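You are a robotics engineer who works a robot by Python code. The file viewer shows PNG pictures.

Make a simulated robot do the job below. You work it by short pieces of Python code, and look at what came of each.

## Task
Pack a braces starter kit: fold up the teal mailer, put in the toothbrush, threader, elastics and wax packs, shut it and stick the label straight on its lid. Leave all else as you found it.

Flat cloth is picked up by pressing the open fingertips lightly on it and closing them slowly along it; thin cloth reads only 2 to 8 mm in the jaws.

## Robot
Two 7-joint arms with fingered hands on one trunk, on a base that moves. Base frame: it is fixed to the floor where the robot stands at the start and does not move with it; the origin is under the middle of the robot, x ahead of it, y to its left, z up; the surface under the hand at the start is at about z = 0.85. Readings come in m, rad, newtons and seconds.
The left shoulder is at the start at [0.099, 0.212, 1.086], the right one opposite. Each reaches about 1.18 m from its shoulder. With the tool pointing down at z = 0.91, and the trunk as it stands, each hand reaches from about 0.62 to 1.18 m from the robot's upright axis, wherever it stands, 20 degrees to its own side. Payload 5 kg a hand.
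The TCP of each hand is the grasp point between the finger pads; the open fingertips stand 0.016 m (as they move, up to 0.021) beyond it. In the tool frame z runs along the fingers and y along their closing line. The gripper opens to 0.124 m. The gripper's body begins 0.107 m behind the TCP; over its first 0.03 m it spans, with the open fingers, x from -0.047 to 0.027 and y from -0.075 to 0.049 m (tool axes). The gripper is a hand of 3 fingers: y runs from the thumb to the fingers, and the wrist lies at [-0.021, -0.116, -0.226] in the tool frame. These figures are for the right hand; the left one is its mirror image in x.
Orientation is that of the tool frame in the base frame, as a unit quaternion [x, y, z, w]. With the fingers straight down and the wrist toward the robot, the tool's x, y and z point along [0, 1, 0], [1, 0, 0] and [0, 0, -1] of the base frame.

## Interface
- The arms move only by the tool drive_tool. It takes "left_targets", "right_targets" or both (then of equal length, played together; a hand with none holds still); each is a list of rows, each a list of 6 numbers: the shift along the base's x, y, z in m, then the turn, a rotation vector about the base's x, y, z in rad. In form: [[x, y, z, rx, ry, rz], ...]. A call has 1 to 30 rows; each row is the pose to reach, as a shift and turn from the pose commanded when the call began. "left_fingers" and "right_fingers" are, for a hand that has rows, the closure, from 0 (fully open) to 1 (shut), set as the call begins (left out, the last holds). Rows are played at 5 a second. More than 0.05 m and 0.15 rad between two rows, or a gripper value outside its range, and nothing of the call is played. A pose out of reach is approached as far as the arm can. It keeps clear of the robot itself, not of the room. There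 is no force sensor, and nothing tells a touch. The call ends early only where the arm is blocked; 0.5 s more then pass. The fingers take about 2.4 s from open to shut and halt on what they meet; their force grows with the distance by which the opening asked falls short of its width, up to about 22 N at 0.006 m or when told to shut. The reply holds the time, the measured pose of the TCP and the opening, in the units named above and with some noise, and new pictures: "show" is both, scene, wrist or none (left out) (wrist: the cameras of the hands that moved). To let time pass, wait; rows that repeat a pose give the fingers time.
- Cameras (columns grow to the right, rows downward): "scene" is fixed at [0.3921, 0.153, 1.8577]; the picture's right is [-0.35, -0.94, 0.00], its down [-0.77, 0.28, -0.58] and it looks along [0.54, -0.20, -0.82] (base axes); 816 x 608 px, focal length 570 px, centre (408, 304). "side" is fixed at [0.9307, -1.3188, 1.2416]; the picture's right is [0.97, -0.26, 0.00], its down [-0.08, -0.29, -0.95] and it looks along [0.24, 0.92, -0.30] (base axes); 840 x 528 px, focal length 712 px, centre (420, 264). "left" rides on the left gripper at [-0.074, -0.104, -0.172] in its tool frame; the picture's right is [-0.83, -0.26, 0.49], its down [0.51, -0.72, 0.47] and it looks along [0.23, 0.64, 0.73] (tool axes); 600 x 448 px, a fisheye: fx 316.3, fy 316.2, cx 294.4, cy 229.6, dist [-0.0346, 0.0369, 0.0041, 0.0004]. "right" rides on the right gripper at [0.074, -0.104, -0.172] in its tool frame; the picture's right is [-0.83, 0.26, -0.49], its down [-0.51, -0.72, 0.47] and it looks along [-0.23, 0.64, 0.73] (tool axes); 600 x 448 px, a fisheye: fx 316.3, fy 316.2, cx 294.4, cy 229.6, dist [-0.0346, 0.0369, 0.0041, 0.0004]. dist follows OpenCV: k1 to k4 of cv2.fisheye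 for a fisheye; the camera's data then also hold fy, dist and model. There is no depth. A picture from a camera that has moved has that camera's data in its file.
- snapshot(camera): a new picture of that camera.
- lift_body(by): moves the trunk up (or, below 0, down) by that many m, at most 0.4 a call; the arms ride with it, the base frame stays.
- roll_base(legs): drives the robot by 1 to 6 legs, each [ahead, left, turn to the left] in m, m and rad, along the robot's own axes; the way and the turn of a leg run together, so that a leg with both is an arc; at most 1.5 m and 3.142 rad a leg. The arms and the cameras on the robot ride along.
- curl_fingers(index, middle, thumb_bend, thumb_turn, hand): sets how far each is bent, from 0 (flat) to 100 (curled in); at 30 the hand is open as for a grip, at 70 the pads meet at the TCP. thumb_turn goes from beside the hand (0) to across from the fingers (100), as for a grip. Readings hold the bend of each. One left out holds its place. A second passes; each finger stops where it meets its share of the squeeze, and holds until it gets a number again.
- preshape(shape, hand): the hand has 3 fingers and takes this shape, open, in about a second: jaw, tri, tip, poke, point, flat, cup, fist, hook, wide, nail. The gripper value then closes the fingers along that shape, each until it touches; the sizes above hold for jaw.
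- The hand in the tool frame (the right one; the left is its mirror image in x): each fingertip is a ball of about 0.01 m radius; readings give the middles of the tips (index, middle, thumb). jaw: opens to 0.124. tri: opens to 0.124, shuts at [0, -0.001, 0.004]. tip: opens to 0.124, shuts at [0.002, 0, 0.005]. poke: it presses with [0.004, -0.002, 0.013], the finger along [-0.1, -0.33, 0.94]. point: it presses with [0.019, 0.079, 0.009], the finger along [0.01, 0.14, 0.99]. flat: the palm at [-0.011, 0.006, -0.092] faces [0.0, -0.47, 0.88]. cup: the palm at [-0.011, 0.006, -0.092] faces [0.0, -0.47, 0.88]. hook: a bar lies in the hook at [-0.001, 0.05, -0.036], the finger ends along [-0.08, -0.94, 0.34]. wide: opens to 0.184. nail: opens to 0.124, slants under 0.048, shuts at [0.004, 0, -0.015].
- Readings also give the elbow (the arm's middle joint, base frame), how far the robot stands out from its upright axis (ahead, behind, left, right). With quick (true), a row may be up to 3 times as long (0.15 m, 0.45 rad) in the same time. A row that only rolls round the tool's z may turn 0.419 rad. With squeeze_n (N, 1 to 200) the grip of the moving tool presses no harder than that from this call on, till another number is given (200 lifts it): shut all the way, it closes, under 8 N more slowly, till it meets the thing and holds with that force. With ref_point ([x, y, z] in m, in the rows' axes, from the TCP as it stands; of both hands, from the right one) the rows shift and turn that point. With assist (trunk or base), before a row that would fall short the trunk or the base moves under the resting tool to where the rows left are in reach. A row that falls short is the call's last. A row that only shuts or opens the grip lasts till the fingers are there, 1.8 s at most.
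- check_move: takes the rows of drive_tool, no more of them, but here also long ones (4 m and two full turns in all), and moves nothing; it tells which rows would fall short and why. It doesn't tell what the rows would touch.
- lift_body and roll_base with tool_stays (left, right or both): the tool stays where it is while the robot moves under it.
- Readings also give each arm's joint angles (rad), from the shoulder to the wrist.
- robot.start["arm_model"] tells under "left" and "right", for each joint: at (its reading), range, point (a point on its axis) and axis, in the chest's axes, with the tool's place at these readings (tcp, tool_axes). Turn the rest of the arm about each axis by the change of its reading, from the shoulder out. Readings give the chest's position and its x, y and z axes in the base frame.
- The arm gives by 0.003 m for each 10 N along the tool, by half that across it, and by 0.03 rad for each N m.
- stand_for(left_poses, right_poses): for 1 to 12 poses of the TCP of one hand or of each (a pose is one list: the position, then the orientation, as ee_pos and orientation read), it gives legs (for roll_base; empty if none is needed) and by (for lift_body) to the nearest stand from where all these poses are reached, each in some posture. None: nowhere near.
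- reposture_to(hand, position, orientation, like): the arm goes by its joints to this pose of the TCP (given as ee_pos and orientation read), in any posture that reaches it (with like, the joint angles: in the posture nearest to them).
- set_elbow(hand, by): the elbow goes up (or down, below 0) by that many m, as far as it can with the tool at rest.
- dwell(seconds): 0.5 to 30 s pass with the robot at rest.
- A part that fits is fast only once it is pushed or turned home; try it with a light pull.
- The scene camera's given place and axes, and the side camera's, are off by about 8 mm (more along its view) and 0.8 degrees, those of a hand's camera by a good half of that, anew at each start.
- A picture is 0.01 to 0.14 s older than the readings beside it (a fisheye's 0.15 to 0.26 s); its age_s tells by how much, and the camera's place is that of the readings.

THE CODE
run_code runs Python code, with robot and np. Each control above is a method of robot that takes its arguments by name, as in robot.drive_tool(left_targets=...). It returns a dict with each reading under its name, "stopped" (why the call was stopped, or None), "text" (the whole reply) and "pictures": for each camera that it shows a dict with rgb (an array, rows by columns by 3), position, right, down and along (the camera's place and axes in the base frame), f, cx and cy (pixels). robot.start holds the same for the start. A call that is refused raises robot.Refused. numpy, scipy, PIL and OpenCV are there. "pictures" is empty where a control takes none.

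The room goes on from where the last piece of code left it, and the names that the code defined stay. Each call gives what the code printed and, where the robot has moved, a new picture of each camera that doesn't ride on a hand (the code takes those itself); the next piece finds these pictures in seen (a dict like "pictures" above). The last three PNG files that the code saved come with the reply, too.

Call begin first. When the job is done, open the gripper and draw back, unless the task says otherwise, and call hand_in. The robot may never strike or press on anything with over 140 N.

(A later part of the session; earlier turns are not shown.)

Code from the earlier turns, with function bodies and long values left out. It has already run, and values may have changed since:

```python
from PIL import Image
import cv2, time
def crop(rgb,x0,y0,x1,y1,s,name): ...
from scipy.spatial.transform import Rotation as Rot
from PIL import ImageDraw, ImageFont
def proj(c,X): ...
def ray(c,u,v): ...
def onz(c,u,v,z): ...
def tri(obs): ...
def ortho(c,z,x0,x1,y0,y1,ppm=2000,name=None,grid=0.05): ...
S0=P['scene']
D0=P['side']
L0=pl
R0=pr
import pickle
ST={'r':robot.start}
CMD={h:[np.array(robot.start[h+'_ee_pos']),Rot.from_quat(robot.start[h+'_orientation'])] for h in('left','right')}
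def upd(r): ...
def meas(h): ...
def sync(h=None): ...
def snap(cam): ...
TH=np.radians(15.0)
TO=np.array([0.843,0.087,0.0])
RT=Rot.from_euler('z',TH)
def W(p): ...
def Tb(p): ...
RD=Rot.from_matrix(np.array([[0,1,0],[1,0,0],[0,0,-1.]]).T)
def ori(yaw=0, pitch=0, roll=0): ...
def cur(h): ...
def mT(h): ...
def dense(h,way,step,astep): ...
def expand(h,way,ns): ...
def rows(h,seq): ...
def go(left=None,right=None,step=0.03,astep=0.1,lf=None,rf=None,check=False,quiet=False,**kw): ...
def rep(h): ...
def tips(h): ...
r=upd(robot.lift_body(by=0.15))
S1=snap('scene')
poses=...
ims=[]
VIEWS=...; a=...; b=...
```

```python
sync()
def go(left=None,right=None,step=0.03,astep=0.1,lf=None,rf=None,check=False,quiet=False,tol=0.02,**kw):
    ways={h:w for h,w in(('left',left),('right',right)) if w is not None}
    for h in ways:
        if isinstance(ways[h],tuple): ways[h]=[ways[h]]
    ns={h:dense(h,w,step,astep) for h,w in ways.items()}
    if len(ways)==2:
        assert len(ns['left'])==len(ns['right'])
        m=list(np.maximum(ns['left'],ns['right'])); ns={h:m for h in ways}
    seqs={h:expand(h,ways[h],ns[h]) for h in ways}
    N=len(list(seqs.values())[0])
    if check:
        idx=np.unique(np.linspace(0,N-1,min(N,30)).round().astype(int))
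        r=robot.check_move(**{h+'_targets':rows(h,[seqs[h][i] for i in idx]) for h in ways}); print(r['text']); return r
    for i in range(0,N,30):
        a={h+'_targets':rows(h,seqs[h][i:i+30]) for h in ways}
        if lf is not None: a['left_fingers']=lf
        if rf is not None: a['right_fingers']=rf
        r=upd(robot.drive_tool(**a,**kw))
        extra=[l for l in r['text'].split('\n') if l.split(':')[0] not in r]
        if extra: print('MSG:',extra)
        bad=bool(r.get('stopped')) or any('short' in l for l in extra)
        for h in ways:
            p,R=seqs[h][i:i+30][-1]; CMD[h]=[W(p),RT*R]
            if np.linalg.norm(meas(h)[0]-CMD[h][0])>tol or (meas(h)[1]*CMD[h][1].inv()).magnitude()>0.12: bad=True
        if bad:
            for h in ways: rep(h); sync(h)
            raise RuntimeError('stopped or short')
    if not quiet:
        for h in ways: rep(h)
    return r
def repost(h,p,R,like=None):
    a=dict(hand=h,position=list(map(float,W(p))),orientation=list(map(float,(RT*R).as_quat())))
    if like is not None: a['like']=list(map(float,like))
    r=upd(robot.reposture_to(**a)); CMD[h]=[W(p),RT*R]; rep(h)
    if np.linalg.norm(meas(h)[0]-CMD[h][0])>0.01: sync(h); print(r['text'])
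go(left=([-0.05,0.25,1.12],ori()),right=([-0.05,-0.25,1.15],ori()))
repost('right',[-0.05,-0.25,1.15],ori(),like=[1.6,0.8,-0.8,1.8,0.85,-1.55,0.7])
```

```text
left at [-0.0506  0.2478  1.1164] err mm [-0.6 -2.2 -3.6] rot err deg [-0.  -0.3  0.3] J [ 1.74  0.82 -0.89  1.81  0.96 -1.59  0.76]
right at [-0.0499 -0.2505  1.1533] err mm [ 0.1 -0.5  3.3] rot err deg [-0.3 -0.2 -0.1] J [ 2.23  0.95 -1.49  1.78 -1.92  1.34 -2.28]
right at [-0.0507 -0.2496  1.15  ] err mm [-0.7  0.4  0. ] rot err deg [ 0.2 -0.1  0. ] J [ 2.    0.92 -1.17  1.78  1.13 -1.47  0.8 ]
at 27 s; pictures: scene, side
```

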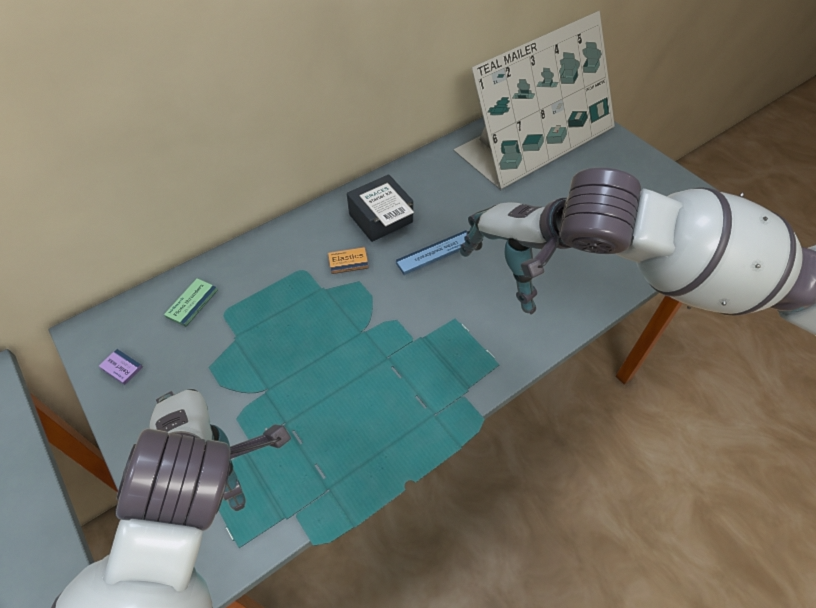

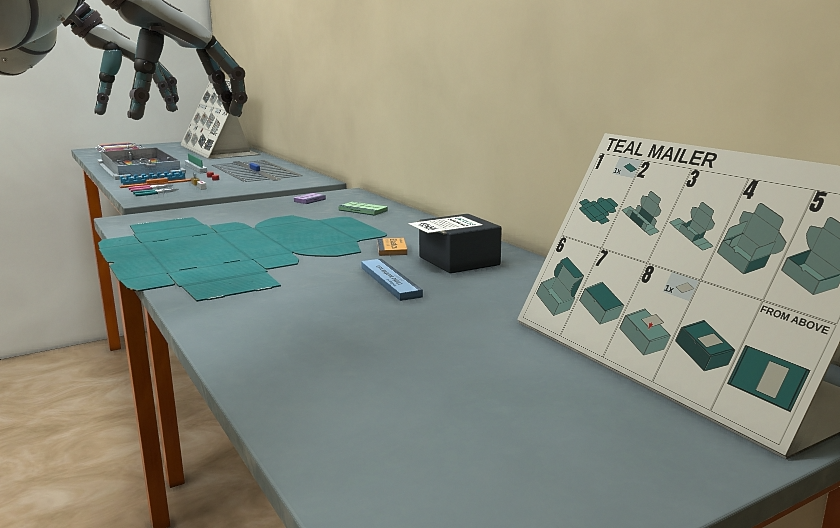

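```python
from scipy.optimize import least_squares
CAL={n:np.zeros(6) for n in('left','right','scene','side')}
def cc(c,cal=None):
    k=(cal or CAL)[c['name']]
    M=np.stack([c['right'],c['down'],c['along']],1); M=Rot.from_matrix(M).as_matrix()
    M2=M@Rot.from_rotvec(k[3:]).as_matrix()
    d=dict(c); d['position']=Tb(c['position']+M@k[:3]); M2=RT.inv().as_matrix()@M2
    d['right'],d['down'],d['along']=M2.T
    return d   # camera in the table frame
S2=snap('scene'); 
ZT=0.86
ref=ortho(cc(S1),ZT,-0.2,0.45,-0.35,0.35,2000,'a.png',0.05)
```

```text
at 27 s; pictures: a.png
```

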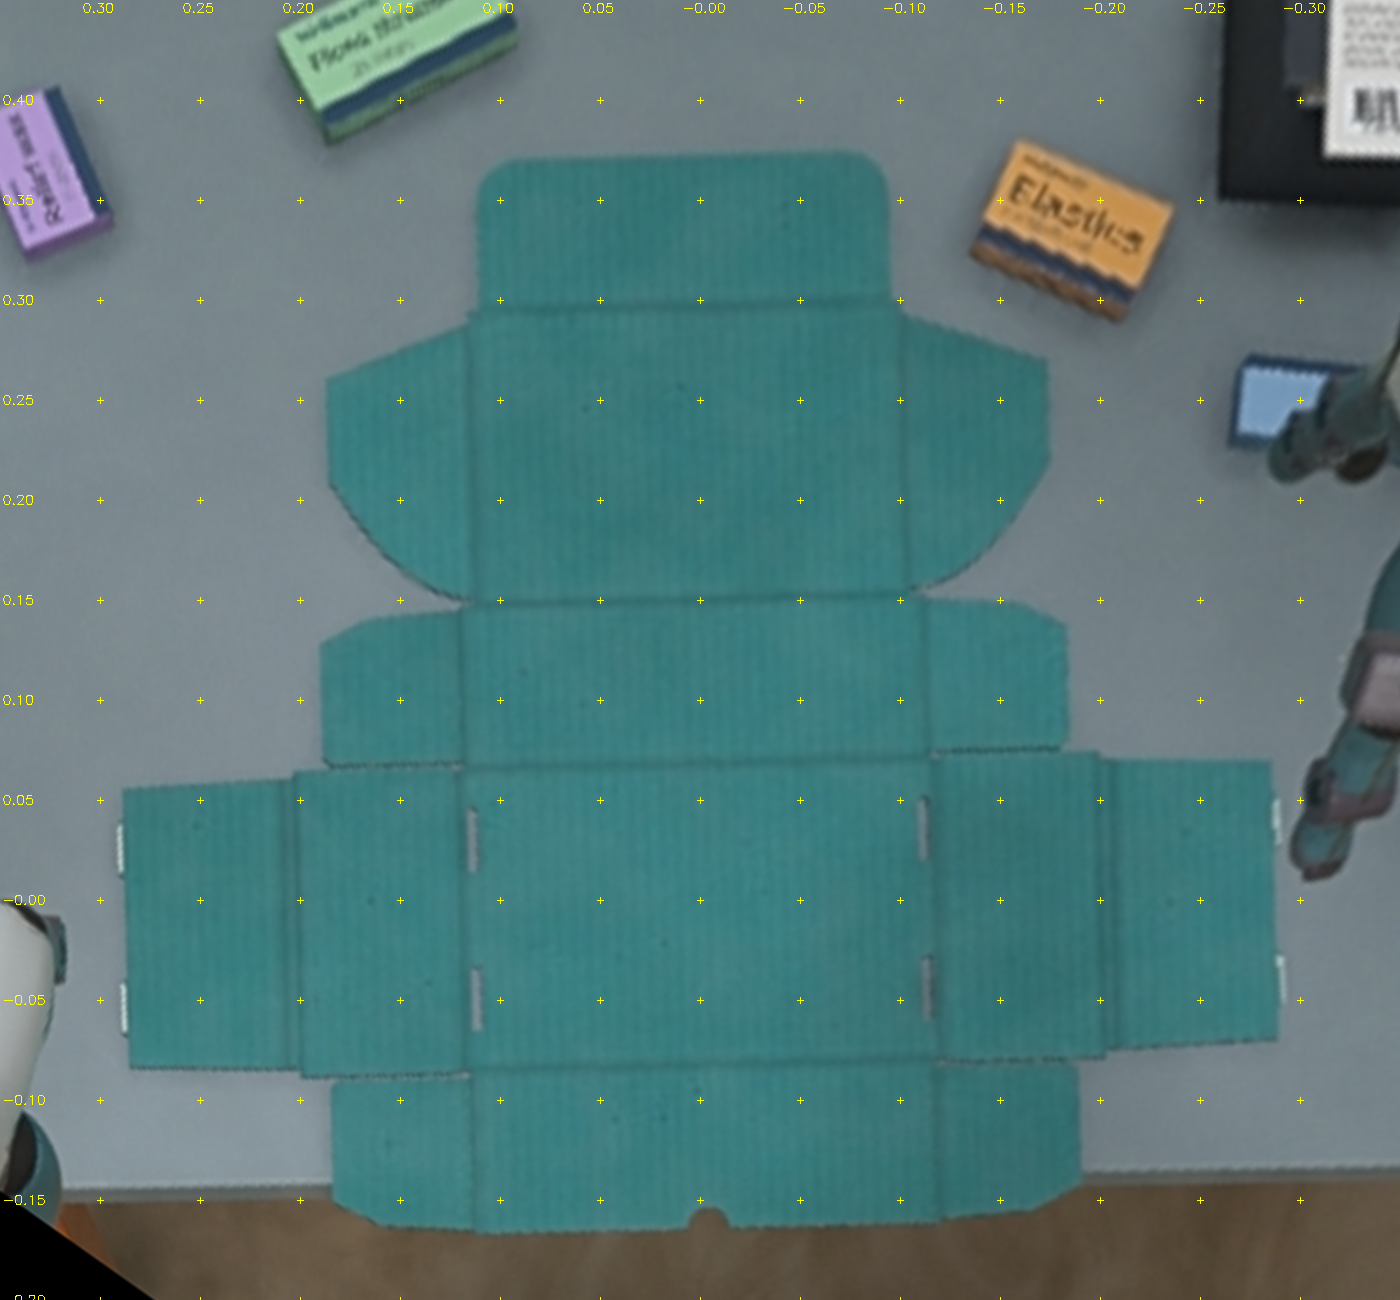

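```python
pix=[(328,380),(1047,360),(330,485),(1050,460),(470,600),(910,592),(322,645),(1066,625),(124,790),(1270,762),(130,1068),(1278,1040),(473,838),(924,828),(477,998),(928,988),(333,1200),(1081,1183),(708,1212),(488,170),(880,162),(470,315),(898,305),(325,768),(1066,748),(332,1082),(1078,1062),(465,767),(930,755),(470,1075),(938,1062)]
PTS=np.array([[0.45-v/2000,0.35-u/2000] for u,v in pix])
def teal(im):
    f=im.astype(np.float32); return (f[...,1]-f[...,0])/(f.sum(-1)/3+10)
def patch(c,p,z,half,ppm=1000):
    n=int(half*ppm); g=np.arange(-n,n+1)/ppm
    X=np.stack(np.broadcast_arrays(p[0]+g[:,None],p[1]+g[None,:],z),-1)
    uv=proj(c,X).astype(np.float32); H,Wd=c['rgb'].shape[:2]
    ok=(uv[...,0].min()>2)and(uv[...,1].min()>2)and(uv[...,0].max()<Wd-3)and(uv[...,1].max()<H-3)
    return teal(cv2.remap(c['rgb'],uv[...,0],uv[...,1],cv2.INTER_CUBIC)),ok
def match(views,refc,PTS,z,srch,thr=0.85,half=0.016):
    obs=[]
    for i,v in enumerate(views):
        c=cc(v)
        for j,p in enumerate(PTS):
            t,_=patch(refc,p,z,half); s,ok=patch(c,p,z,half+srch)
            if not ok: continue
            m=cv2.matchTemplate(s,t,cv2.TM_CCOEFF_NORMED); a,b=np.unravel_index(m.argmax(),m.shape)
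            if m[a,b]<thr or a in(0,m.shape[0]-1) or b in(0,m.shape[1]-1): continue
            da=0.5*(m[a-1,b]-m[a+1,b])/(m[a-1,b]-2*m[a,b]+m[a+1,b]); db=0.5*(m[a,b-1]-m[a,b+1])/(m[a,b-1]-2*m[a,b]+m[a,b+1])
            n=(m.shape[0]-1)/2
            obs.append((i,j,proj(c,[p[0]+(a+da-n)/1000,p[1]+(b+db-n)/1000,z])))
    return obs
names=['left','right','scene','side']
VV=[v for v in VIEWS if v['name'] in('left','right')]+[S1,D0]
def ba(obs,PTS,z):
    by={}
    for i,j,uv in obs: by.setdefault(i,[]).append((j,uv))
    by={i:(np.array([a for a,b in l]),np.array([b for a,b in l])) for i,l in by.items()}
    def f(x):
        cal={n:x[6*k:6*k+6] for k,n in enumerate(names)}; X=np.c_[x[25:].reshape(-1,2),np.full(len(PTS),x[24])]
        res=[]
        for i,(js,uv) in by.items(): res.append((proj(cc(VV[i],cal),X[js])-uv).ravel()/0.8)
        for n in names:
            s=0.6 if n in('left','right') else 1
            res.append(cal[n][:3]/(0.006*s)); res.append(cal[n][3:]/(0.01*s))
        return np.concatenate(res)
    x0=np.r_[np.concatenate([CAL[n] for n in names]),z,PTS.ravel()]
    s=least_squares(f,x0,loss='soft_l1',x_scale=0.01)
    for k,n in enumerate(names): CAL[n]=s.x[6*k:6*k+6]
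    print('n',len(obs),'med res',np.median(np.abs(s.fun))*0.8,'z',s.x[24]); 
    return s.x[25:].reshape(-1,2),s.x[24]
for srch in(0.025,0.012,0.006):
    obs=match(VV,cc(S1),PTS,ZT,srch); PTS,ZT=ba(obs,PTS,ZT)
print(CAL, np.bincount([o[0] for o in obs]))
pickle.dump((CAL,PTS,ZT),open('cal.pkl','wb'))
print(np.round(PTS,4))
```

```text
n 325 med res 0.3185834010169657 z 0.8455432795532067
n 337 med res 0.32147761909864414 z 0.8454236994459288
n 340 med res 0.3199932583069227 z 0.8458004468002226
{'left': array([ 0.0051,  0.0092,  0.0063, -0.0093,  0.0039, -0.0011]), 'right': array([-0.005 ,  0.0003,  0.0126,  0.0046, -0.0003, -0.001 ]), 'scene': array([ 0.0009,  0.0069, -0.0109, -0.0023, -0.0064, -0.0027]), 'side': array([-0.0026,  0.0024, -0.0058, -0.0033, -0.0043,  0.0024])} [30 17 26 20 24 22 23 25 23 25 11 11 16 14 31 22]
[[ 0.2648  0.2006]
 [ 0.276  -0.165 ]
 [ 0.2106  0.1989]
 [ 0.2233 -0.1669]
 [ 0.1511  0.1285]
 [ 0.1559 -0.0995]
 [ 0.1276  0.2022]
 [ 0.1397 -0.176 ]
 [ 0.0531  0.3051]
 [ 0.0706 -0.2786]
 [-0.0895  0.2996]
 [-0.0708 -0.2832]
 [ 0.0289  0.1243]
 [ 0.0371 -0.1034]
 [-0.0521  0.123 ]
 [-0.0456 -0.1061]
 [-0.1558  0.1952]
 [-0.1435 -0.1832]
 [-0.1624  0.0066]
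 [ 0.371   0.1194]
 [ 0.376  -0.0803]
 [ 0.2963  0.1285]
 [ 0.3023 -0.0903]
 [ 0.0649  0.2008]
 [ 0.0777 -0.1764]
 [-0.0957  0.1971]
 [-0.0826 -0.1832]
 [ 0.0665  0.1282]
 [ 0.0724 -0.1057]
 [-0.091   0.126 ]
 [-0.0825 -0.1112]]
at 27 s; pictures: none, as the robot has not moved
```

```python
go(right=([0.0,-0.55,1.05],ori(0,0,0)))
ims=[]
def shape(h,s):
    r=upd(robot.preshape(shape=s,hand=h)); print(h,s,r[h+'_bend'],r[h+'_fingertips'],r[h+'_finger_gap']); return r
def curl(h,**k):
    r=upd(robot.curl_fingers(hand=h,**k)); print(h,k,r[h+'_bend'],r[h+'_fingertips']); return r
def hview(h='right',cam='side',half=130,s=1.8):
    c=snap(cam); p,R=mT(h); u,v=proj(cc(c),p+R.apply([0,0,-0.06])).astype(int)
    im=Image.fromarray(c['rgb']).crop((u-half,v-half,u+half,v+half)).resize((int(2*half*s),)*2,Image.LANCZOS)
    d=ImageDraw.Draw(im)
    for t in list(tips(h))+[p]:
        a,b=(proj(cc(c),t)-[u-half,v-half]+0.5)*s; d.ellipse((a-2,b-2,a+2,b+2),fill=(255,0,0))
    return np.array(im)
for s in('jaw','poke','point','nail','flat','hook'):
    shape('right',s); ims.append(hview(half=150,s=1.6))
Image.fromarray(np.vstack([np.hstack(ims[:3]),np.hstack(ims[3:])])).save('a.png')
```

```text
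right at [ 0.0011 -0.5495  1.0487] err mm [ 1.1  0.5 -1.3] rot err deg [ 0.2 -0.   0.1] J [ 1.84  1.13 -1.15  1.36  1.31 -1.13  0.21]
right jaw [30.0, 30.0, 30.0, 97.0] [[0.0095, 0.0704, 0.0033], [-0.0166, 0.0713, 0.0051], [0.0004, -0.0721, 0.0019]] 0.1239
right poke [70.0, 90.0, 100.0, 92.0] [[0.0048, 0.0044, 0.0052], [-0.0127, -0.0035, -0.0507], [0.017, 0.0006, -0.0433]] 0.0003
right point [27.0, 98.0, 98.0, 62.0] [[0.0198, 0.08, -0.0009], [-0.0135, -0.0089, -0.0659], [0.0238, 0.0404, -0.0328]] 0.0003
right nail [30.0, 94.0, 34.0, 98.0] [[0.0017, 0.0722, 0.0037], [-0.0129, -0.0056, -0.0573], [0.0033, -0.0635, 0.0053]] 0.1187
right flat [1.0, 5.0, 33.0, 13.0] [[0.0162, 0.1173, -0.0272], [-0.0152, 0.1229, -0.0153], [0.0599, 0.0632, -0.0555]] 0.0002
right hook [55.0, 47.0, 75.0, 12.0] [[0.012, 0.0452, -0.0189], [-0.0144, 0.0517, -0.0087], [0.0619, 0.0603, -0.0518]] 0.04
at 37 s; pictures: scene, side, a.png
```

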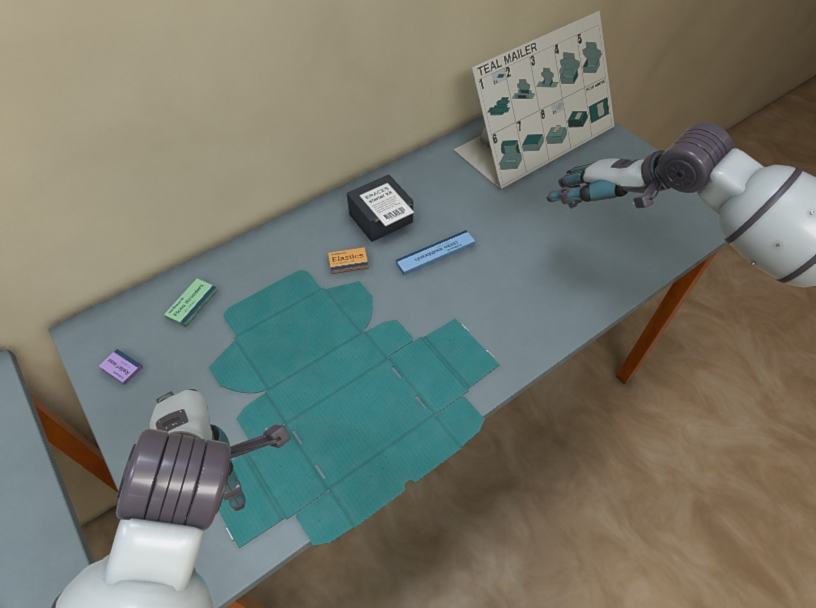

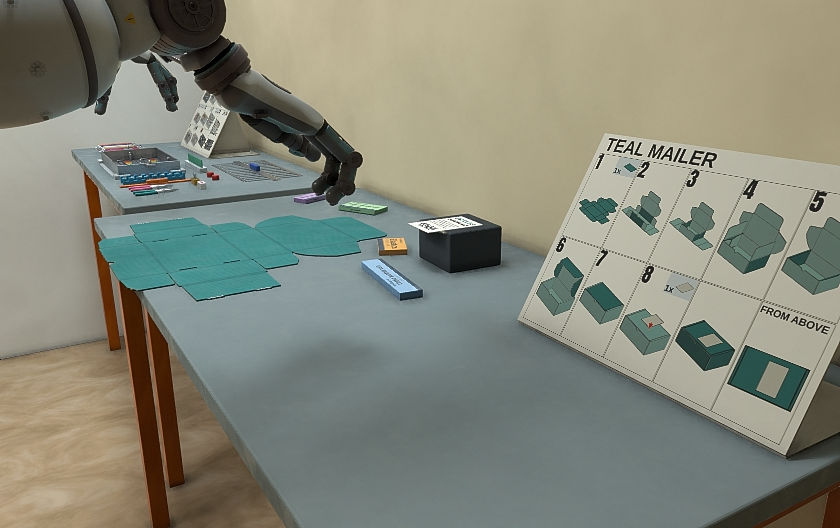

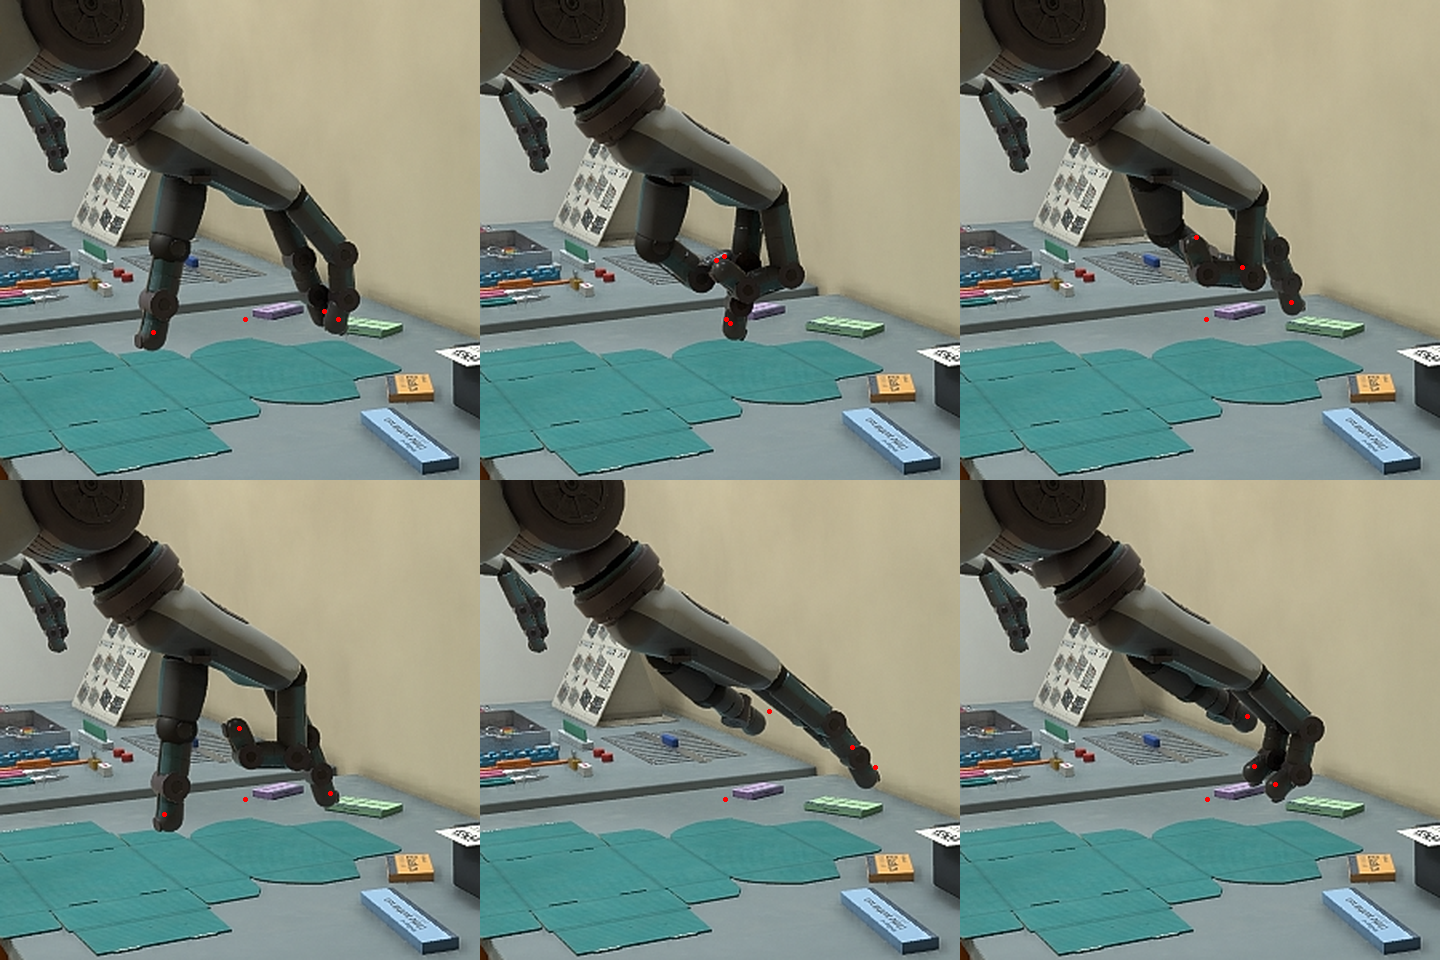

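```python
shape('right','poke')
go(right=([0.0,-0.45,0.885],ori(0,0,0)))
for z in np.arange(0.872,0.855,-0.002):
    go(right=([0.0,-0.45,z],None),quiet=True); upd(robot.dwell(seconds=0.5))
    print(round(z,4),mT('right')[0],tips('right')[0],ST['r']['right_bend'],ST['r']['right_fingertips'][0])
go(right=([0.0,-0.45,0.885],None))
```

```text
right poke [70.0, 90.0, 100.0, 85.0] [[0.0038, 0.0021, 0.0037], [-0.0131, -0.0038, -0.0515], [0.0205, 0.0027, -0.0425]] 0.0
right at [ 0.0009 -0.4477  0.8825] err mm [ 0.9  2.3 -2.5] rot err deg [ 0.1 -0.1  0. ] J [ 1.65  1.07 -1.25  1.48  1.09 -0.93  0.49]
0.872 [-0.0001 -0.4486  0.8699] [ 0.0021 -0.4446  0.8665] [71.0, 93.0, 100.0, 100.0] [0.004, 0.0022, 0.0034]
0.87 [-0.0006 -0.4495  0.8696] [ 0.0017 -0.4455  0.8662] [71.0, 93.0, 100.0, 100.0] [0.004, 0.0022, 0.0034]
0.868 [ 0.0007 -0.4504  0.867 ] [ 0.0029 -0.4464  0.8636] [71.0, 93.0, 100.0, 100.0] [0.004, 0.0022, 0.0034]
0.866 [ 0.001  -0.4506  0.8646] [ 0.0032 -0.4466  0.8612] [71.0, 93.0, 100.0, 100.0] [0.004, 0.0022, 0.0034]
0.864 [ 0.0003 -0.4509  0.8652] [ 0.0025 -0.4469  0.8618] [71.0, 93.0, 100.0, 100.0] [0.004, 0.0022, 0.0034]
0.862 [ 0.0003 -0.4509  0.8648] [ 0.0012 -0.4458  0.8606] [71.0, 93.0, 100.0, 100.0] [0.0051, 0.0009, 0.0042]
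0.86 [-0.0007 -0.4501  0.8661] [-0.001  -0.4448  0.8622] [71.0, 93.0, 100.0, 100.0] [0.0052, -0.0003, 0.0039]
0.858 [-0.0004 -0.4498  0.8667] [ 0.0016 -0.4456  0.8623] [71.0, 93.0, 100.0, 100.0] [0.0042, 0.002, 0.0044]
0.856 [-0.0001 -0.4499  0.8666] [ 0.0013 -0.4448  0.8624] [71.0, 93.0, 100.0, 100.0] [0.0051, 0.0014, 0.0042]
right at [ 0.0007 -0.45    0.8872] err mm [ 0.7 -0.   2.2] rot err deg [-0.  -0.2  0.3] J [ 1.66  1.07 -1.25  1.49  1.1  -0.93  0.49]
at 51 s; pictures: scene, side
```

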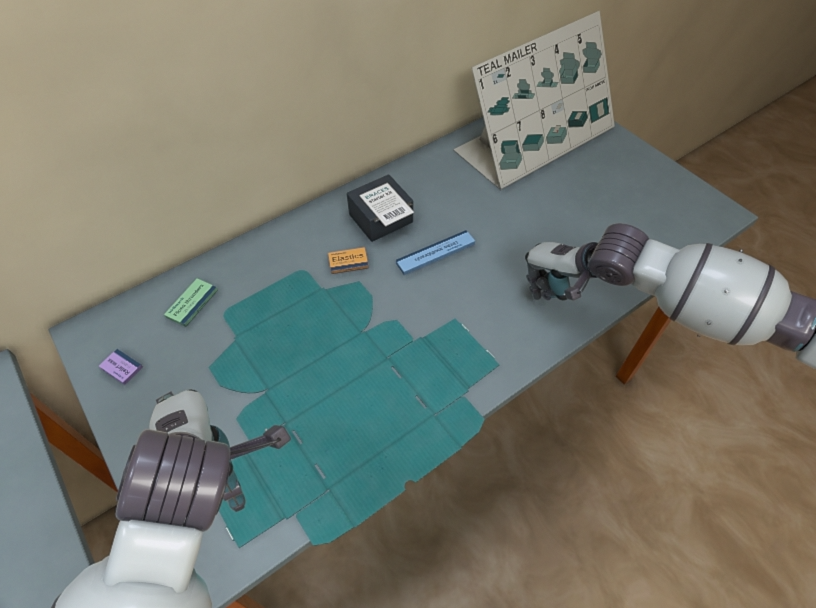

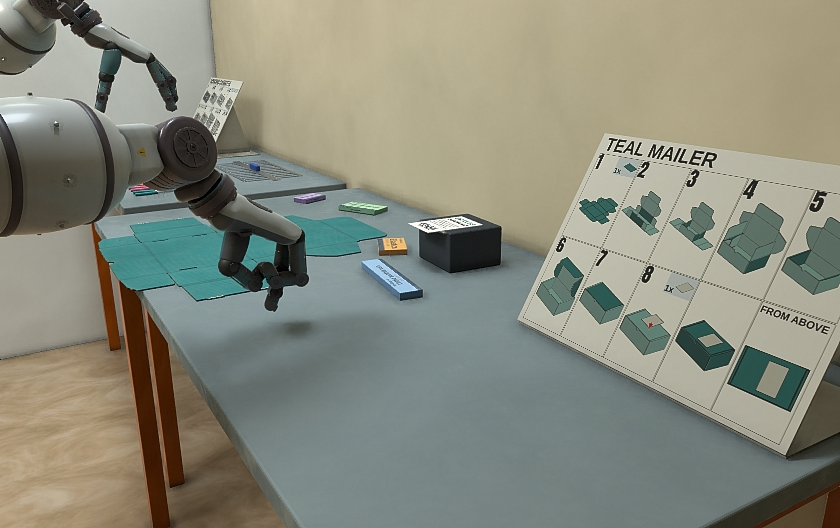

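```python
def ba(obs,PTS,z):
    by={}
    for i,j,uv in obs: by.setdefault(i,[]).append((j,uv))
    by={i:(np.array([a for a,b in l]),np.array([b for a,b in l])) for i,l in by.items()}
    def f(x):
        cal={n:x[6*k:6*k+6] for k,n in enumerate(names)}; X=np.c_[x[24:].reshape(-1,2),np.full(len(PTS),z)]
        res=[]
        for i,(js,uv) in by.items(): res.append((proj(cc(VV[i],cal),X[js])-uv).ravel()/0.8)
        for n in names:
            s=0.6 if n in('left','right') else 1
            res.append(cal[n][:3]/(0.004*s)/[1,1,2]); res.append(cal[n][3:]/(0.008*s))
        return np.concatenate(res)
    x0=np.r_[np.concatenate([CAL[n] for n in names]),PTS.ravel()]
    s=least_squares(f,x0,loss='soft_l1',x_scale=0.01)
    for k,n in enumerate(names): CAL[n]=s.x[6*k:6*k+6]
    print('n',len(obs),'med res',np.median(np.abs(s.fun))*0.8); 
    return s.x[24:].reshape(-1,2)
ZT=0.851; ZB=0.853
PTS=ba(obs,PTS,ZB); obs=match(VV,cc(S1),PTS,ZB,0.006); PTS=ba(obs,PTS,ZB)
print(CAL)
pairs=[(0,1),(2,3),(4,5),(6,7),(8,9),(10,11),(12,13),(14,15),(16,17),(23,24),(25,26)]
ang=[np.degrees(np.arctan2(-(PTS[a]-PTS[b])[0],(PTS[a]-PTS[b])[1])) for a,b in pairs]; print(np.round(ang,2))
print('slot centre',PTS[12:16].mean(0))
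print([np.round((PTS[a]+PTS[b])/2,4) for a,b in pairs])
```

```text
n 340 med res 0.3329629576304507
n 340 med res 0.3291427798188238
{'left': array([ 0.0021,  0.0056,  0.0018, -0.0097,  0.0043, -0.0011]), 'right': array([-0.0019, -0.0029,  0.0083,  0.0049, -0.0011, -0.001 ]), 'scene': array([ 0.0001,  0.0026, -0.0139, -0.0031, -0.0058, -0.0032]), 'side': array([-0.0037, -0.0027, -0.003 , -0.0021, -0.0049,  0.0027])}
[1.79 1.91 1.21 1.9  1.74 1.89 2.28 1.61 1.94 2.02 2.02]
slot centre [-0.0082  0.0094]
[array([0.2698, 0.0178]), array([0.216 , 0.0162]), array([0.1527, 0.014 ]), array([0.1329, 0.0128]), array([0.0612, 0.0134]), array([-0.0802,  0.0084]), array([0.0326, 0.0103]), array([-0.049 ,  0.0085]), array([-0.1493,  0.0059]), array([0.0708, 0.012 ]), array([-0.0891,  0.0069])]
at 51 s; pictures: none, as the robot has not moved
```

```python
TO=W([-0.0082,0.0094,0]); TH=TH+np.radians(1.9); RT=Rot.from_euler('z',TH)
def blend(views,z,x0,x1,y0,y1,ppm):
    ims=[]
    for v in views:
        im=ortho(cc(v),z,x0,x1,y0,y1,ppm,None,0).astype(np.float32)
        m=im.sum(-1)<5; im[m]=np.nan; ims.append(im)
    return np.nan_to_num(np.nanmedian(np.array(ims),0)).astype(np.uint8)
im=blend([VV[i] for i in (4,5,6,7,8,9,14)],ZB,-0.18,0.40,-0.01,0.32,2500)
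im=np.ascontiguousarray(im)
for x in np.arange(-0.18,0.40,0.02):
    r_=int(round((0.40-x)*2500)); cv2.putText(im,'%.2f'%x,(2,r_+4),0,0.4,(255,255,0),1)
    for y in np.arange(0,0.32,0.02): cv2.drawMarker(im,(int(round((0.32-y)*2500)),r_),(255,255,0),cv2.MARKER_CROSS,3,1)
Image.fromarray(im).save('a.png')
full=blend([VV[i] for i in (4,5,6,7,8,9,14)],ZB,-0.18,0.40,-0.32,0.32,2500).astype(float).sum(-1)
from scipy.signal import find_peaks
from scipy.ndimage import gaussian_filter1d as g1
def prof(p,coord):
    d=g1(p,12)-g1(p,2); k,_=find_peaks(d,height=3.5); return np.round(coord(k),4)
print('u creases',prof(full[:,700:900].mean(1),lambda k:0.40-k/2500))
for u in(0,0.115,0.22,-0.115):
    r_=int((0.40-u)*2500); print('v creases at',u,prof(full[r_-35:r_+35].mean(0),lambda k:0.32-k/2500))
```

```text
code12:8: RuntimeWarning: All-NaN slice encountered
  return np.nan_to_num(np.nanmedian(np.array(ims),0)).astype(np.uint8)
u creases [ 0.3804  0.3088  0.1596  0.0764 -0.0768 -0.1732]
v creases at 0 [ 0.2908  0.2116  0.2048  0.1812  0.1668  0.1216  0.0568 -0.1036 -0.1192 -0.2024 -0.21   -0.2884 -0.3072]
v creases at 0.115 [ 0.1868  0.1784  0.1696  0.118   0.0872  0.0188 -0.1168 -0.1872]
v creases at 0.22 [ 0.18    0.1732  0.1092 -0.1096 -0.1744 -0.178  -0.2776]
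v creases at -0.115 [ 0.1888  0.162   0.1188  0.0984  0.0908  0.0376  0.022  -0.024  -0.0388 -0.1156 -0.1876]
at 51 s; pictures: a.png
```

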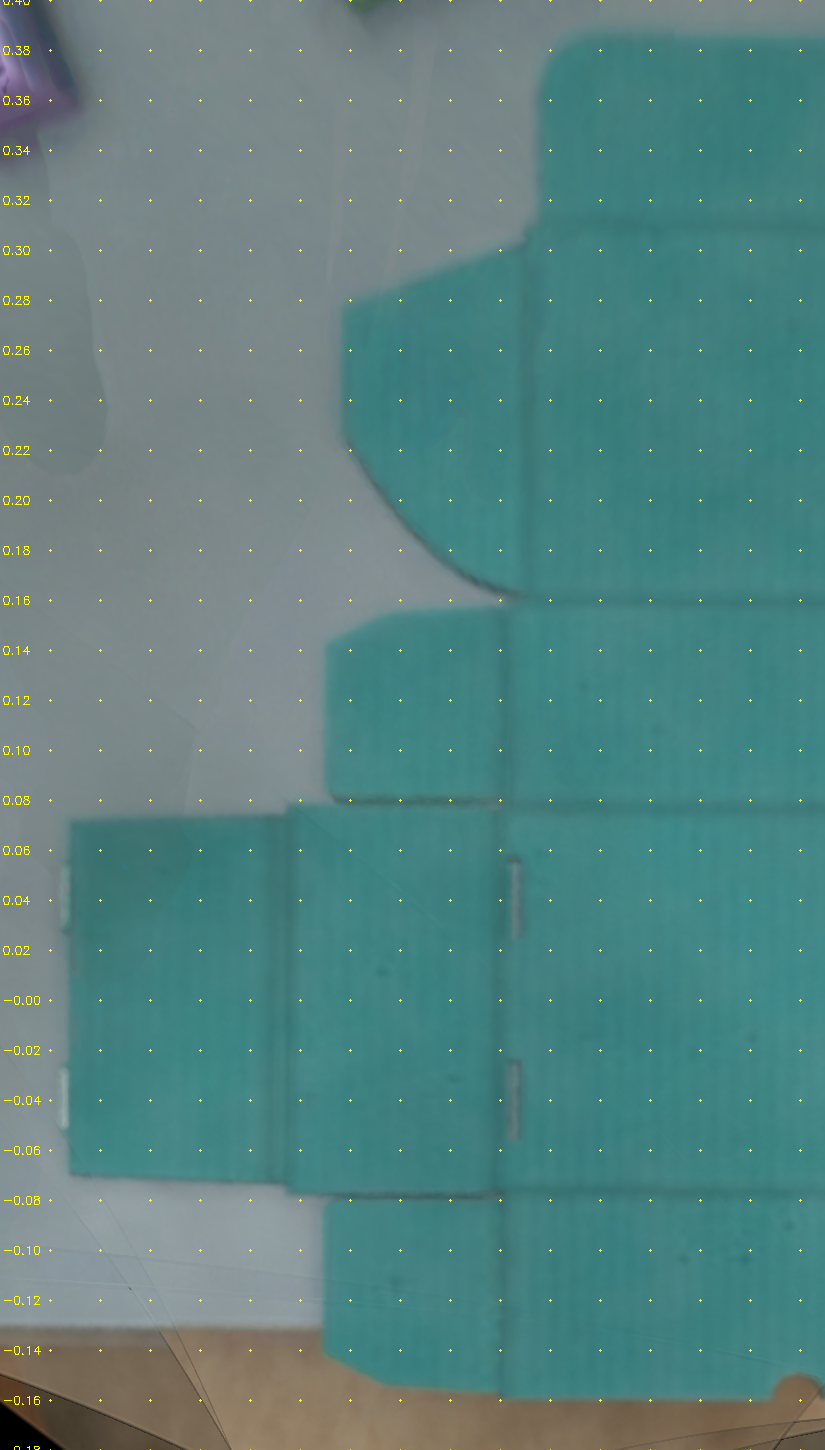

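```python
HU,HV,HH=0.0766,0.1205,0.083
def mir(P): return [(u,-v) for u,v in P]
def rect(u0,u1,v0,v1): return [(u0,v0),(u1,v0),(u1,v1),(u0,v1)]
earB=[(0.080,0.1173),(0.080,0.189),(0.141,0.189),(0.154,0.165),(0.157,0.1173)]
earF=[(-u,v) for u,v in earB]
wing=[(0.161,0.109),(0.166,0.130),(0.180,0.148),(0.200,0.166),(0.225,0.182),(0.277,0.182),(0.303,0.109)]
inner=[(-0.073,0.2108),(0.073,0.2108),(0.0705,0.291),(0.053,0.291),(0.053,0.295),(0.027,0.295),(0.027,0.291),(-0.027,0.291),(-0.027,0.295),(-0.053,0.295),(-0.053,0.291),(-0.0705,0.291)]
# name: parent, hinge point, axis, outline
PAN={'base':(None,None,None,rect(-HU,HU,-HV,HV)),
 'F':('base',(-HU,0),(0,1,0),rect(-0.16,-HU,-0.1173,0.1173)),
 'B':('base',(HU,0),(0,-1,0),rect(HU,0.1596,-0.1173,0.1173)),
 'lid':('B',(0.1596,0),(0,-1,0),rect(0.1596,0.3088,-0.109,0.109)),
 'T':('lid',(0.3088,0),(0,-1,0),[(0.3088,-0.104),(0.368,-0.104),(0.381,-0.098),(0.386,-0.085),(0.386,0.085),(0.381,0.098),(0.368,0.104),(0.3088,0.104)])}
for s,n in((1,'L'),(-1,'R')):
    m=(lambda P:P) if s>0 else mir; ax=(s,0,0)
    PAN['eF'+n]=('F',(0,s*0.1173),ax,m(earF)); PAN['eB'+n]=('B',(0,s*0.1173),ax,m(earB))
    PAN['w'+n]=('lid',(0,s*0.109),ax,m(wing))
    PAN['S'+n]=('base',(0,s*HV),ax,m(rect(-0.078,0.078,HV,0.2036)))
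    PAN['r'+n]=('S'+n,(0,s*0.2036),ax,m(rect(-0.073,0.073,0.2036,0.2108)))
    PAN['i'+n]=('r'+n,(0,s*0.2108),ax,m(inner))
BOX={k:0. for k in PAN if k!='base'}; BOX.update(u=0.,v=0.,yaw=0.,dz=0.,rx=0.,ry=0.)
def frames(B):
    F={'base':(Rot.from_euler('xyz',[B['rx'],B['ry'],B['yaw']],degrees=True).as_matrix(),np.array([B['u'],B['v'],ZT+0.001+B['dz']]))}
    for k,(par,hp,ax,_) in PAN.items():
        if par is None: continue
        R=Rot.from_rotvec(np.radians(B[k])*np.array(ax,float)).as_matrix(); h=np.array([*hp,0.]); Rp,tp=F[par]
        F[k]=(Rp@R,Rp@(h-R@h)+tp)
    return F
def bp(k,u,v,w=0,B=None,**ov):
    R,t=frames({**(B or BOX),**ov})[k]; return R@np.array([u,v,w])+t
def outlines(B):
    F=frames(B); out={}
    for k,(par,hp,ax,P) in PAN.items():
        P=np.array(P+[P[0]]); Q=np.concatenate([np.linspace(P[i],P[i+1],8) for i in range(len(P)-1)])
        out[k]=np.c_[Q,np.zeros(len(Q))]@F[k][0].T+F[k][1]
    return out
def view(c,B=None,box=None,s=2,ov=True,pad=25,only=None):
    k=cc(c); O={n:proj(k,X) for n,X in outlines(B or BOX).items()}
    H,Wd=c['rgb'].shape[:2]
    if box is None:
        A=np.concatenate(list(O.values())); box=(max(0,A[:,0].min()-pad),max(0,A[:,1].min()-pad),min(Wd,A[:,0].max()+pad),min(H,A[:,1].max()+pad))
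    box=tuple(int(x) for x in box)
    im=Image.fromarray(c['rgb']).crop(box); im=im.resize((int(im.width*s),int(im.height*s)),Image.LANCZOS)
    if ov:
        d=ImageDraw.Draw(im)
        for n,uv in O.items():
            if only and n not in only: continue
            d.line([tuple(x) for x in (uv-box[:2]+0.5)*s],fill=(255,220,0),width=1)
    return np.array(im)
def save(name,*ims):
    H=max(i.shape[0] for i in ims)
    Image.fromarray(np.hstack([np.pad(i,((0,H-i.shape[0]),(0,0),(0,0))) for i in ims])).save(name)
go(right=([0.0,-0.45,1.0],None))
TIP={}
curl('right',index=0,middle=0,thumb_bend=30,thumb_turn=97); robot.dwell(seconds=1.5)
for b in(0,10,20,30,40,50,60):
    robot.curl_fingers(hand='right',index=b,middle=b,thumb_bend=b); r=upd(robot.dwell(seconds=0.7)); TIP[b]=r['right_fingertips']; print(b,r['right_bend'],TIP[b])
save('a.png',view(snap('scene')),view(snap('side')))
```

```text
right at [ 0.0022 -0.4512  0.9997] err mm [ 2.2 -1.2 -0.3] rot err deg [0.  0.  0.1] J [ 1.78  1.06 -1.19  1.51  1.16 -1.11  0.46]
right {'index': 0, 'middle': 0, 'thumb_bend': 30, 'thumb_turn': 97} [58.0, 81.0, 54.0, 95.0] [[0.0086, 0.0191, 0.0084], [-0.0137, 0.0054, -0.0334], [0.0126, -0.0102, -0.0231]]
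0 [9.0, 18.0, 8.0, 91.0] [[0.0147, 0.1066, -0.0175], [-0.015, 0.096, -0.0085], [0.0074, -0.0938, -0.0071]]
10 [9.0, 10.0, 18.0, 92.0] [[0.0128, 0.1043, -0.0164], [-0.0153, 0.1133, -0.009], [0.0074, -0.0901, -0.0055]]
20 [20.0, 20.0, 17.0, 96.0] [[0.0115, 0.0891, -0.0055], [-0.0161, 0.0933, 0.0013], [0.0061, -0.0831, -0.0008]]
30 [30.0, 30.0, 33.0, 95.0] [[0.0086, 0.0713, 0.0039], [-0.0165, 0.071, 0.0048], [0.0052, -0.0732, 0.0023]]
40 [32.0, 40.0, 40.0, 97.0] [[0.0087, 0.0684, 0.0038], [-0.0145, 0.0562, 0.0045], [0.0046, -0.0585, 0.0038]]
50 [50.0, 50.0, 50.0, 97.0] [[0.0078, 0.0412, 0.0047], [-0.015, 0.0409, 0.005], [0.0051, -0.0431, 0.0041]]
60 [60.0, 60.0, 58.0, 99.0] [[0.0081, 0.0252, 0.0056], [-0.0156, 0.026, 0.0043], [0.0046, -0.0279, 0.0044]]
at 68 s; pictures: scene, side, a.png
```

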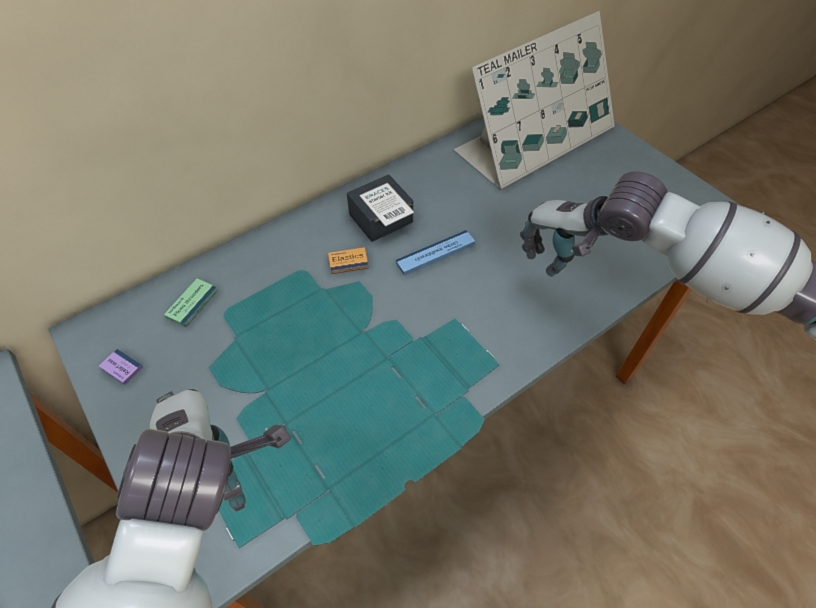

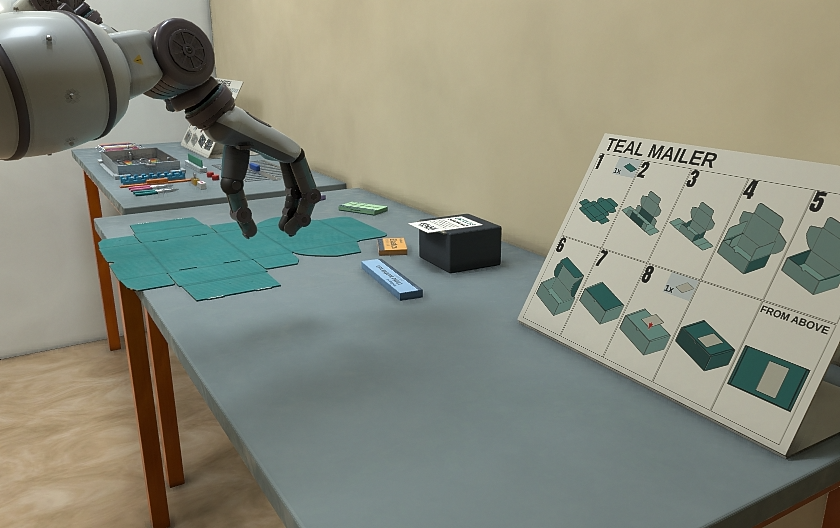

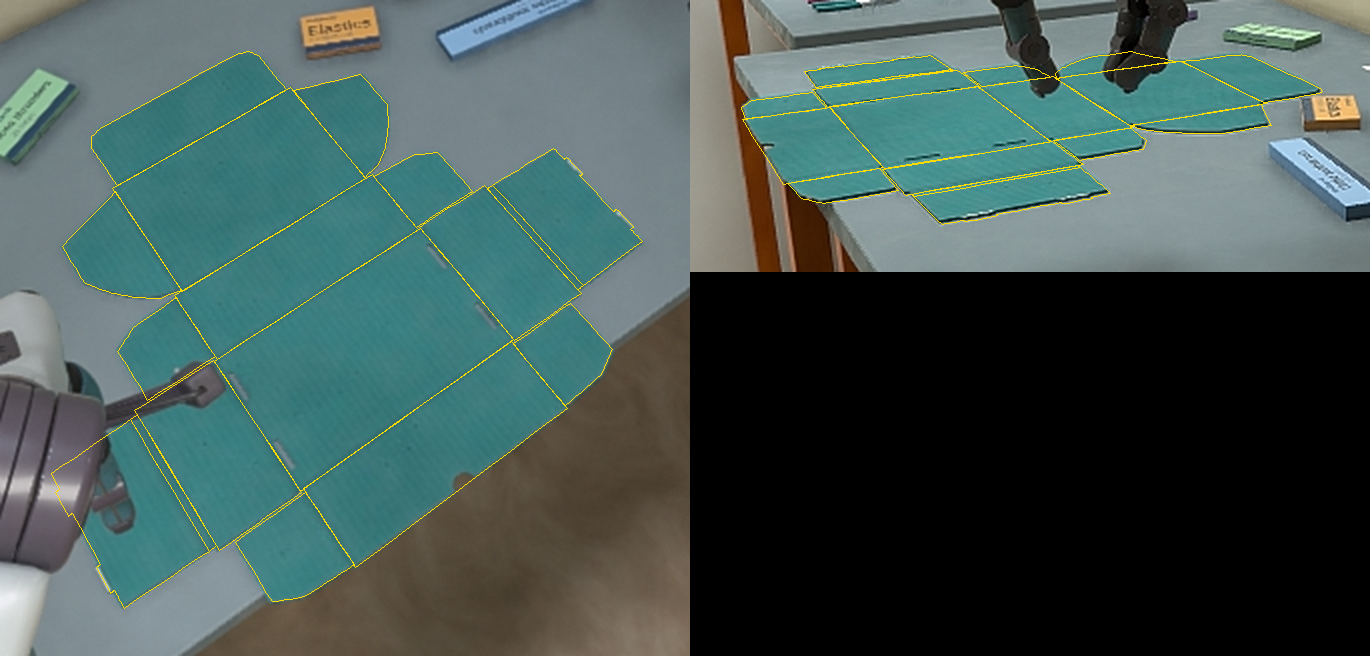

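```python
def at(pt,R,loc): return (np.asarray(pt,float)-R.apply(np.asarray(loc,float)),R)
def settle(t=1.0): return upd(robot.dwell(seconds=t))
def tl(h,i): return np.array(ST['r'][h+'_fingertips'][i])
k=cc(S1)
im=ortho(k,ZT,-0.2,-0.08,-0.7,0.45,1200,'a.png',0.05)
shape('right','flat'); settle(1.5); print(ST['r']['right_fingertips'])
Rr=ori(30,38,0); loc=tl('right',1)
go(left=([0.01,0.02,0.88],ori(-85)),check=True)
go(right=[at([-0.22,-0.06,0.95],Rr,loc),at([-0.2,-0.06,0.82],Rr,loc),at([-0.15,-0.06,0.82],Rr,loc)],check=True)
```

```text
right flat [4.0, 3.0, 34.0, 18.0] [[0.0156, 0.1143, -0.025], [-0.0151, 0.1269, -0.0191], [0.058, 0.0653, -0.0557]] 0.1189
[[0.0168, 0.1187, -0.0301], [-0.0153, 0.1302, -0.0247], [0.0507, 0.0689, -0.0583]]
every row is in reach
left fingertips at the last pose, as now bent (base frame): [[0.857, 0.044, 0.876], [0.88, 0.053, 0.875], [0.811, 0.18, 0.878]]
every row is in reach
right fingertips at the last pose, as now bent (base frame): [[0.675, 0.006, 0.817], [0.706, -0.007, 0.819], [0.611, -0.012, 0.809]]
at 70 s; pictures: scene, side, a.png
```

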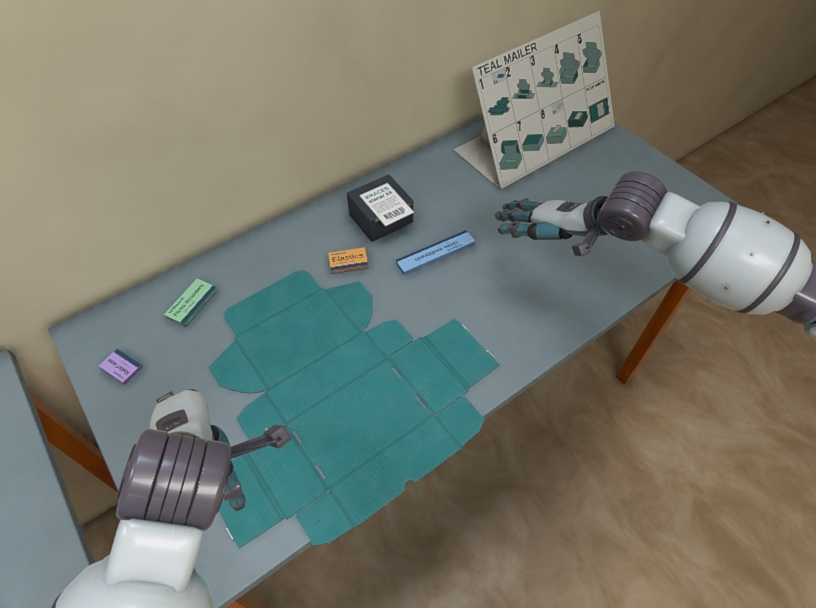

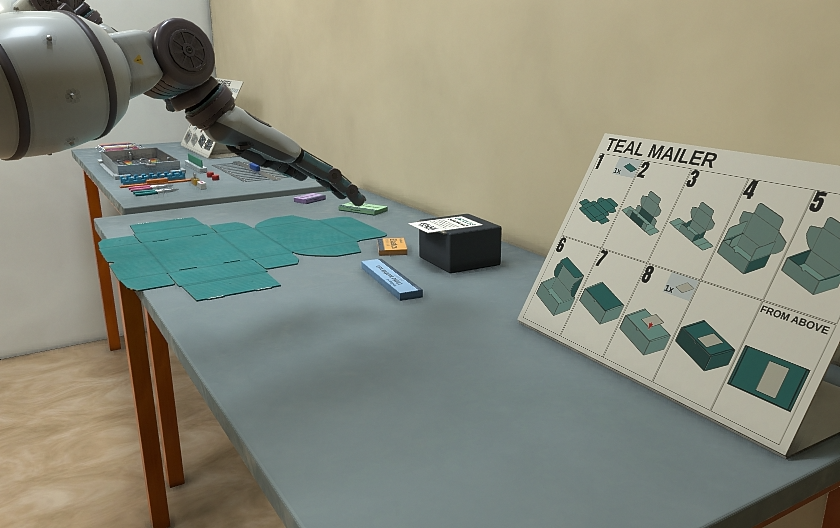

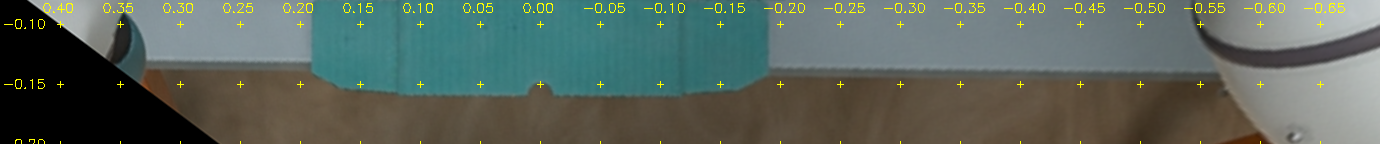

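```python
RH=ori(-85,-1,0)
go(left=[([0.01,0.03,0.98],RH),([0.01,0.03,0.885],RH)])
go(left=([0.01,0.03,0.865],RH),step=0.005); settle(0.5); rep('left'); print(tips('left'))
go(right=[at([-0.12,-0.30,1.0],Rr,loc),at([-0.21,-0.07,0.95],Rr,loc),at([-0.2,-0.06,0.83],Rr,loc)])
settle(0.5); print(tips('right'),ST['r']['right_elbow'])
save('a.png',snap('left')['rgb'],snap('right')['rgb'])
```

```text
left at [0.0136 0.0255 0.8833] err mm [ 3.6 -4.5 -1.7] rot err deg [-0.2  0.2  0.4] J [ 1.6   0.4  -0.98  1.19  1.49 -1.32 -0.85]
left at [0.0105 0.0281 0.8684] err mm [ 0.5 -1.9  3.4] rot err deg [-0.9 -0.3  0.4] J [ 1.58  0.4  -0.98  1.19  1.49 -1.3  -0.86]
left at [0.0105 0.0279 0.8686] err mm [ 0.5 -2.1  3.6] rot err deg [-1.1 -0.4  0.4] J [ 1.58  0.4  -0.97  1.19  1.49 -1.3  -0.87]
[[ 0.0085 -0.0435  0.8649]
 [ 0.0323 -0.0405  0.8632]
 [ 0.0042  0.0997  0.8664]]
right at [-0.2839 -0.0897  0.7282] err mm [-0.6  0.7 -2.2] rot err deg [-0.2 -0.1 -0. ] J [ 0.51  0.92 -0.79  2.15 -0.56 -0.4   1.25]
[[-0.2275 -0.0373  0.825 ]
 [-0.2    -0.0578  0.8283]
 [-0.2935 -0.0363  0.8165]] [0.2699, -0.6545, 0.9167]
at 83 s; pictures: scene, side, a.png
```

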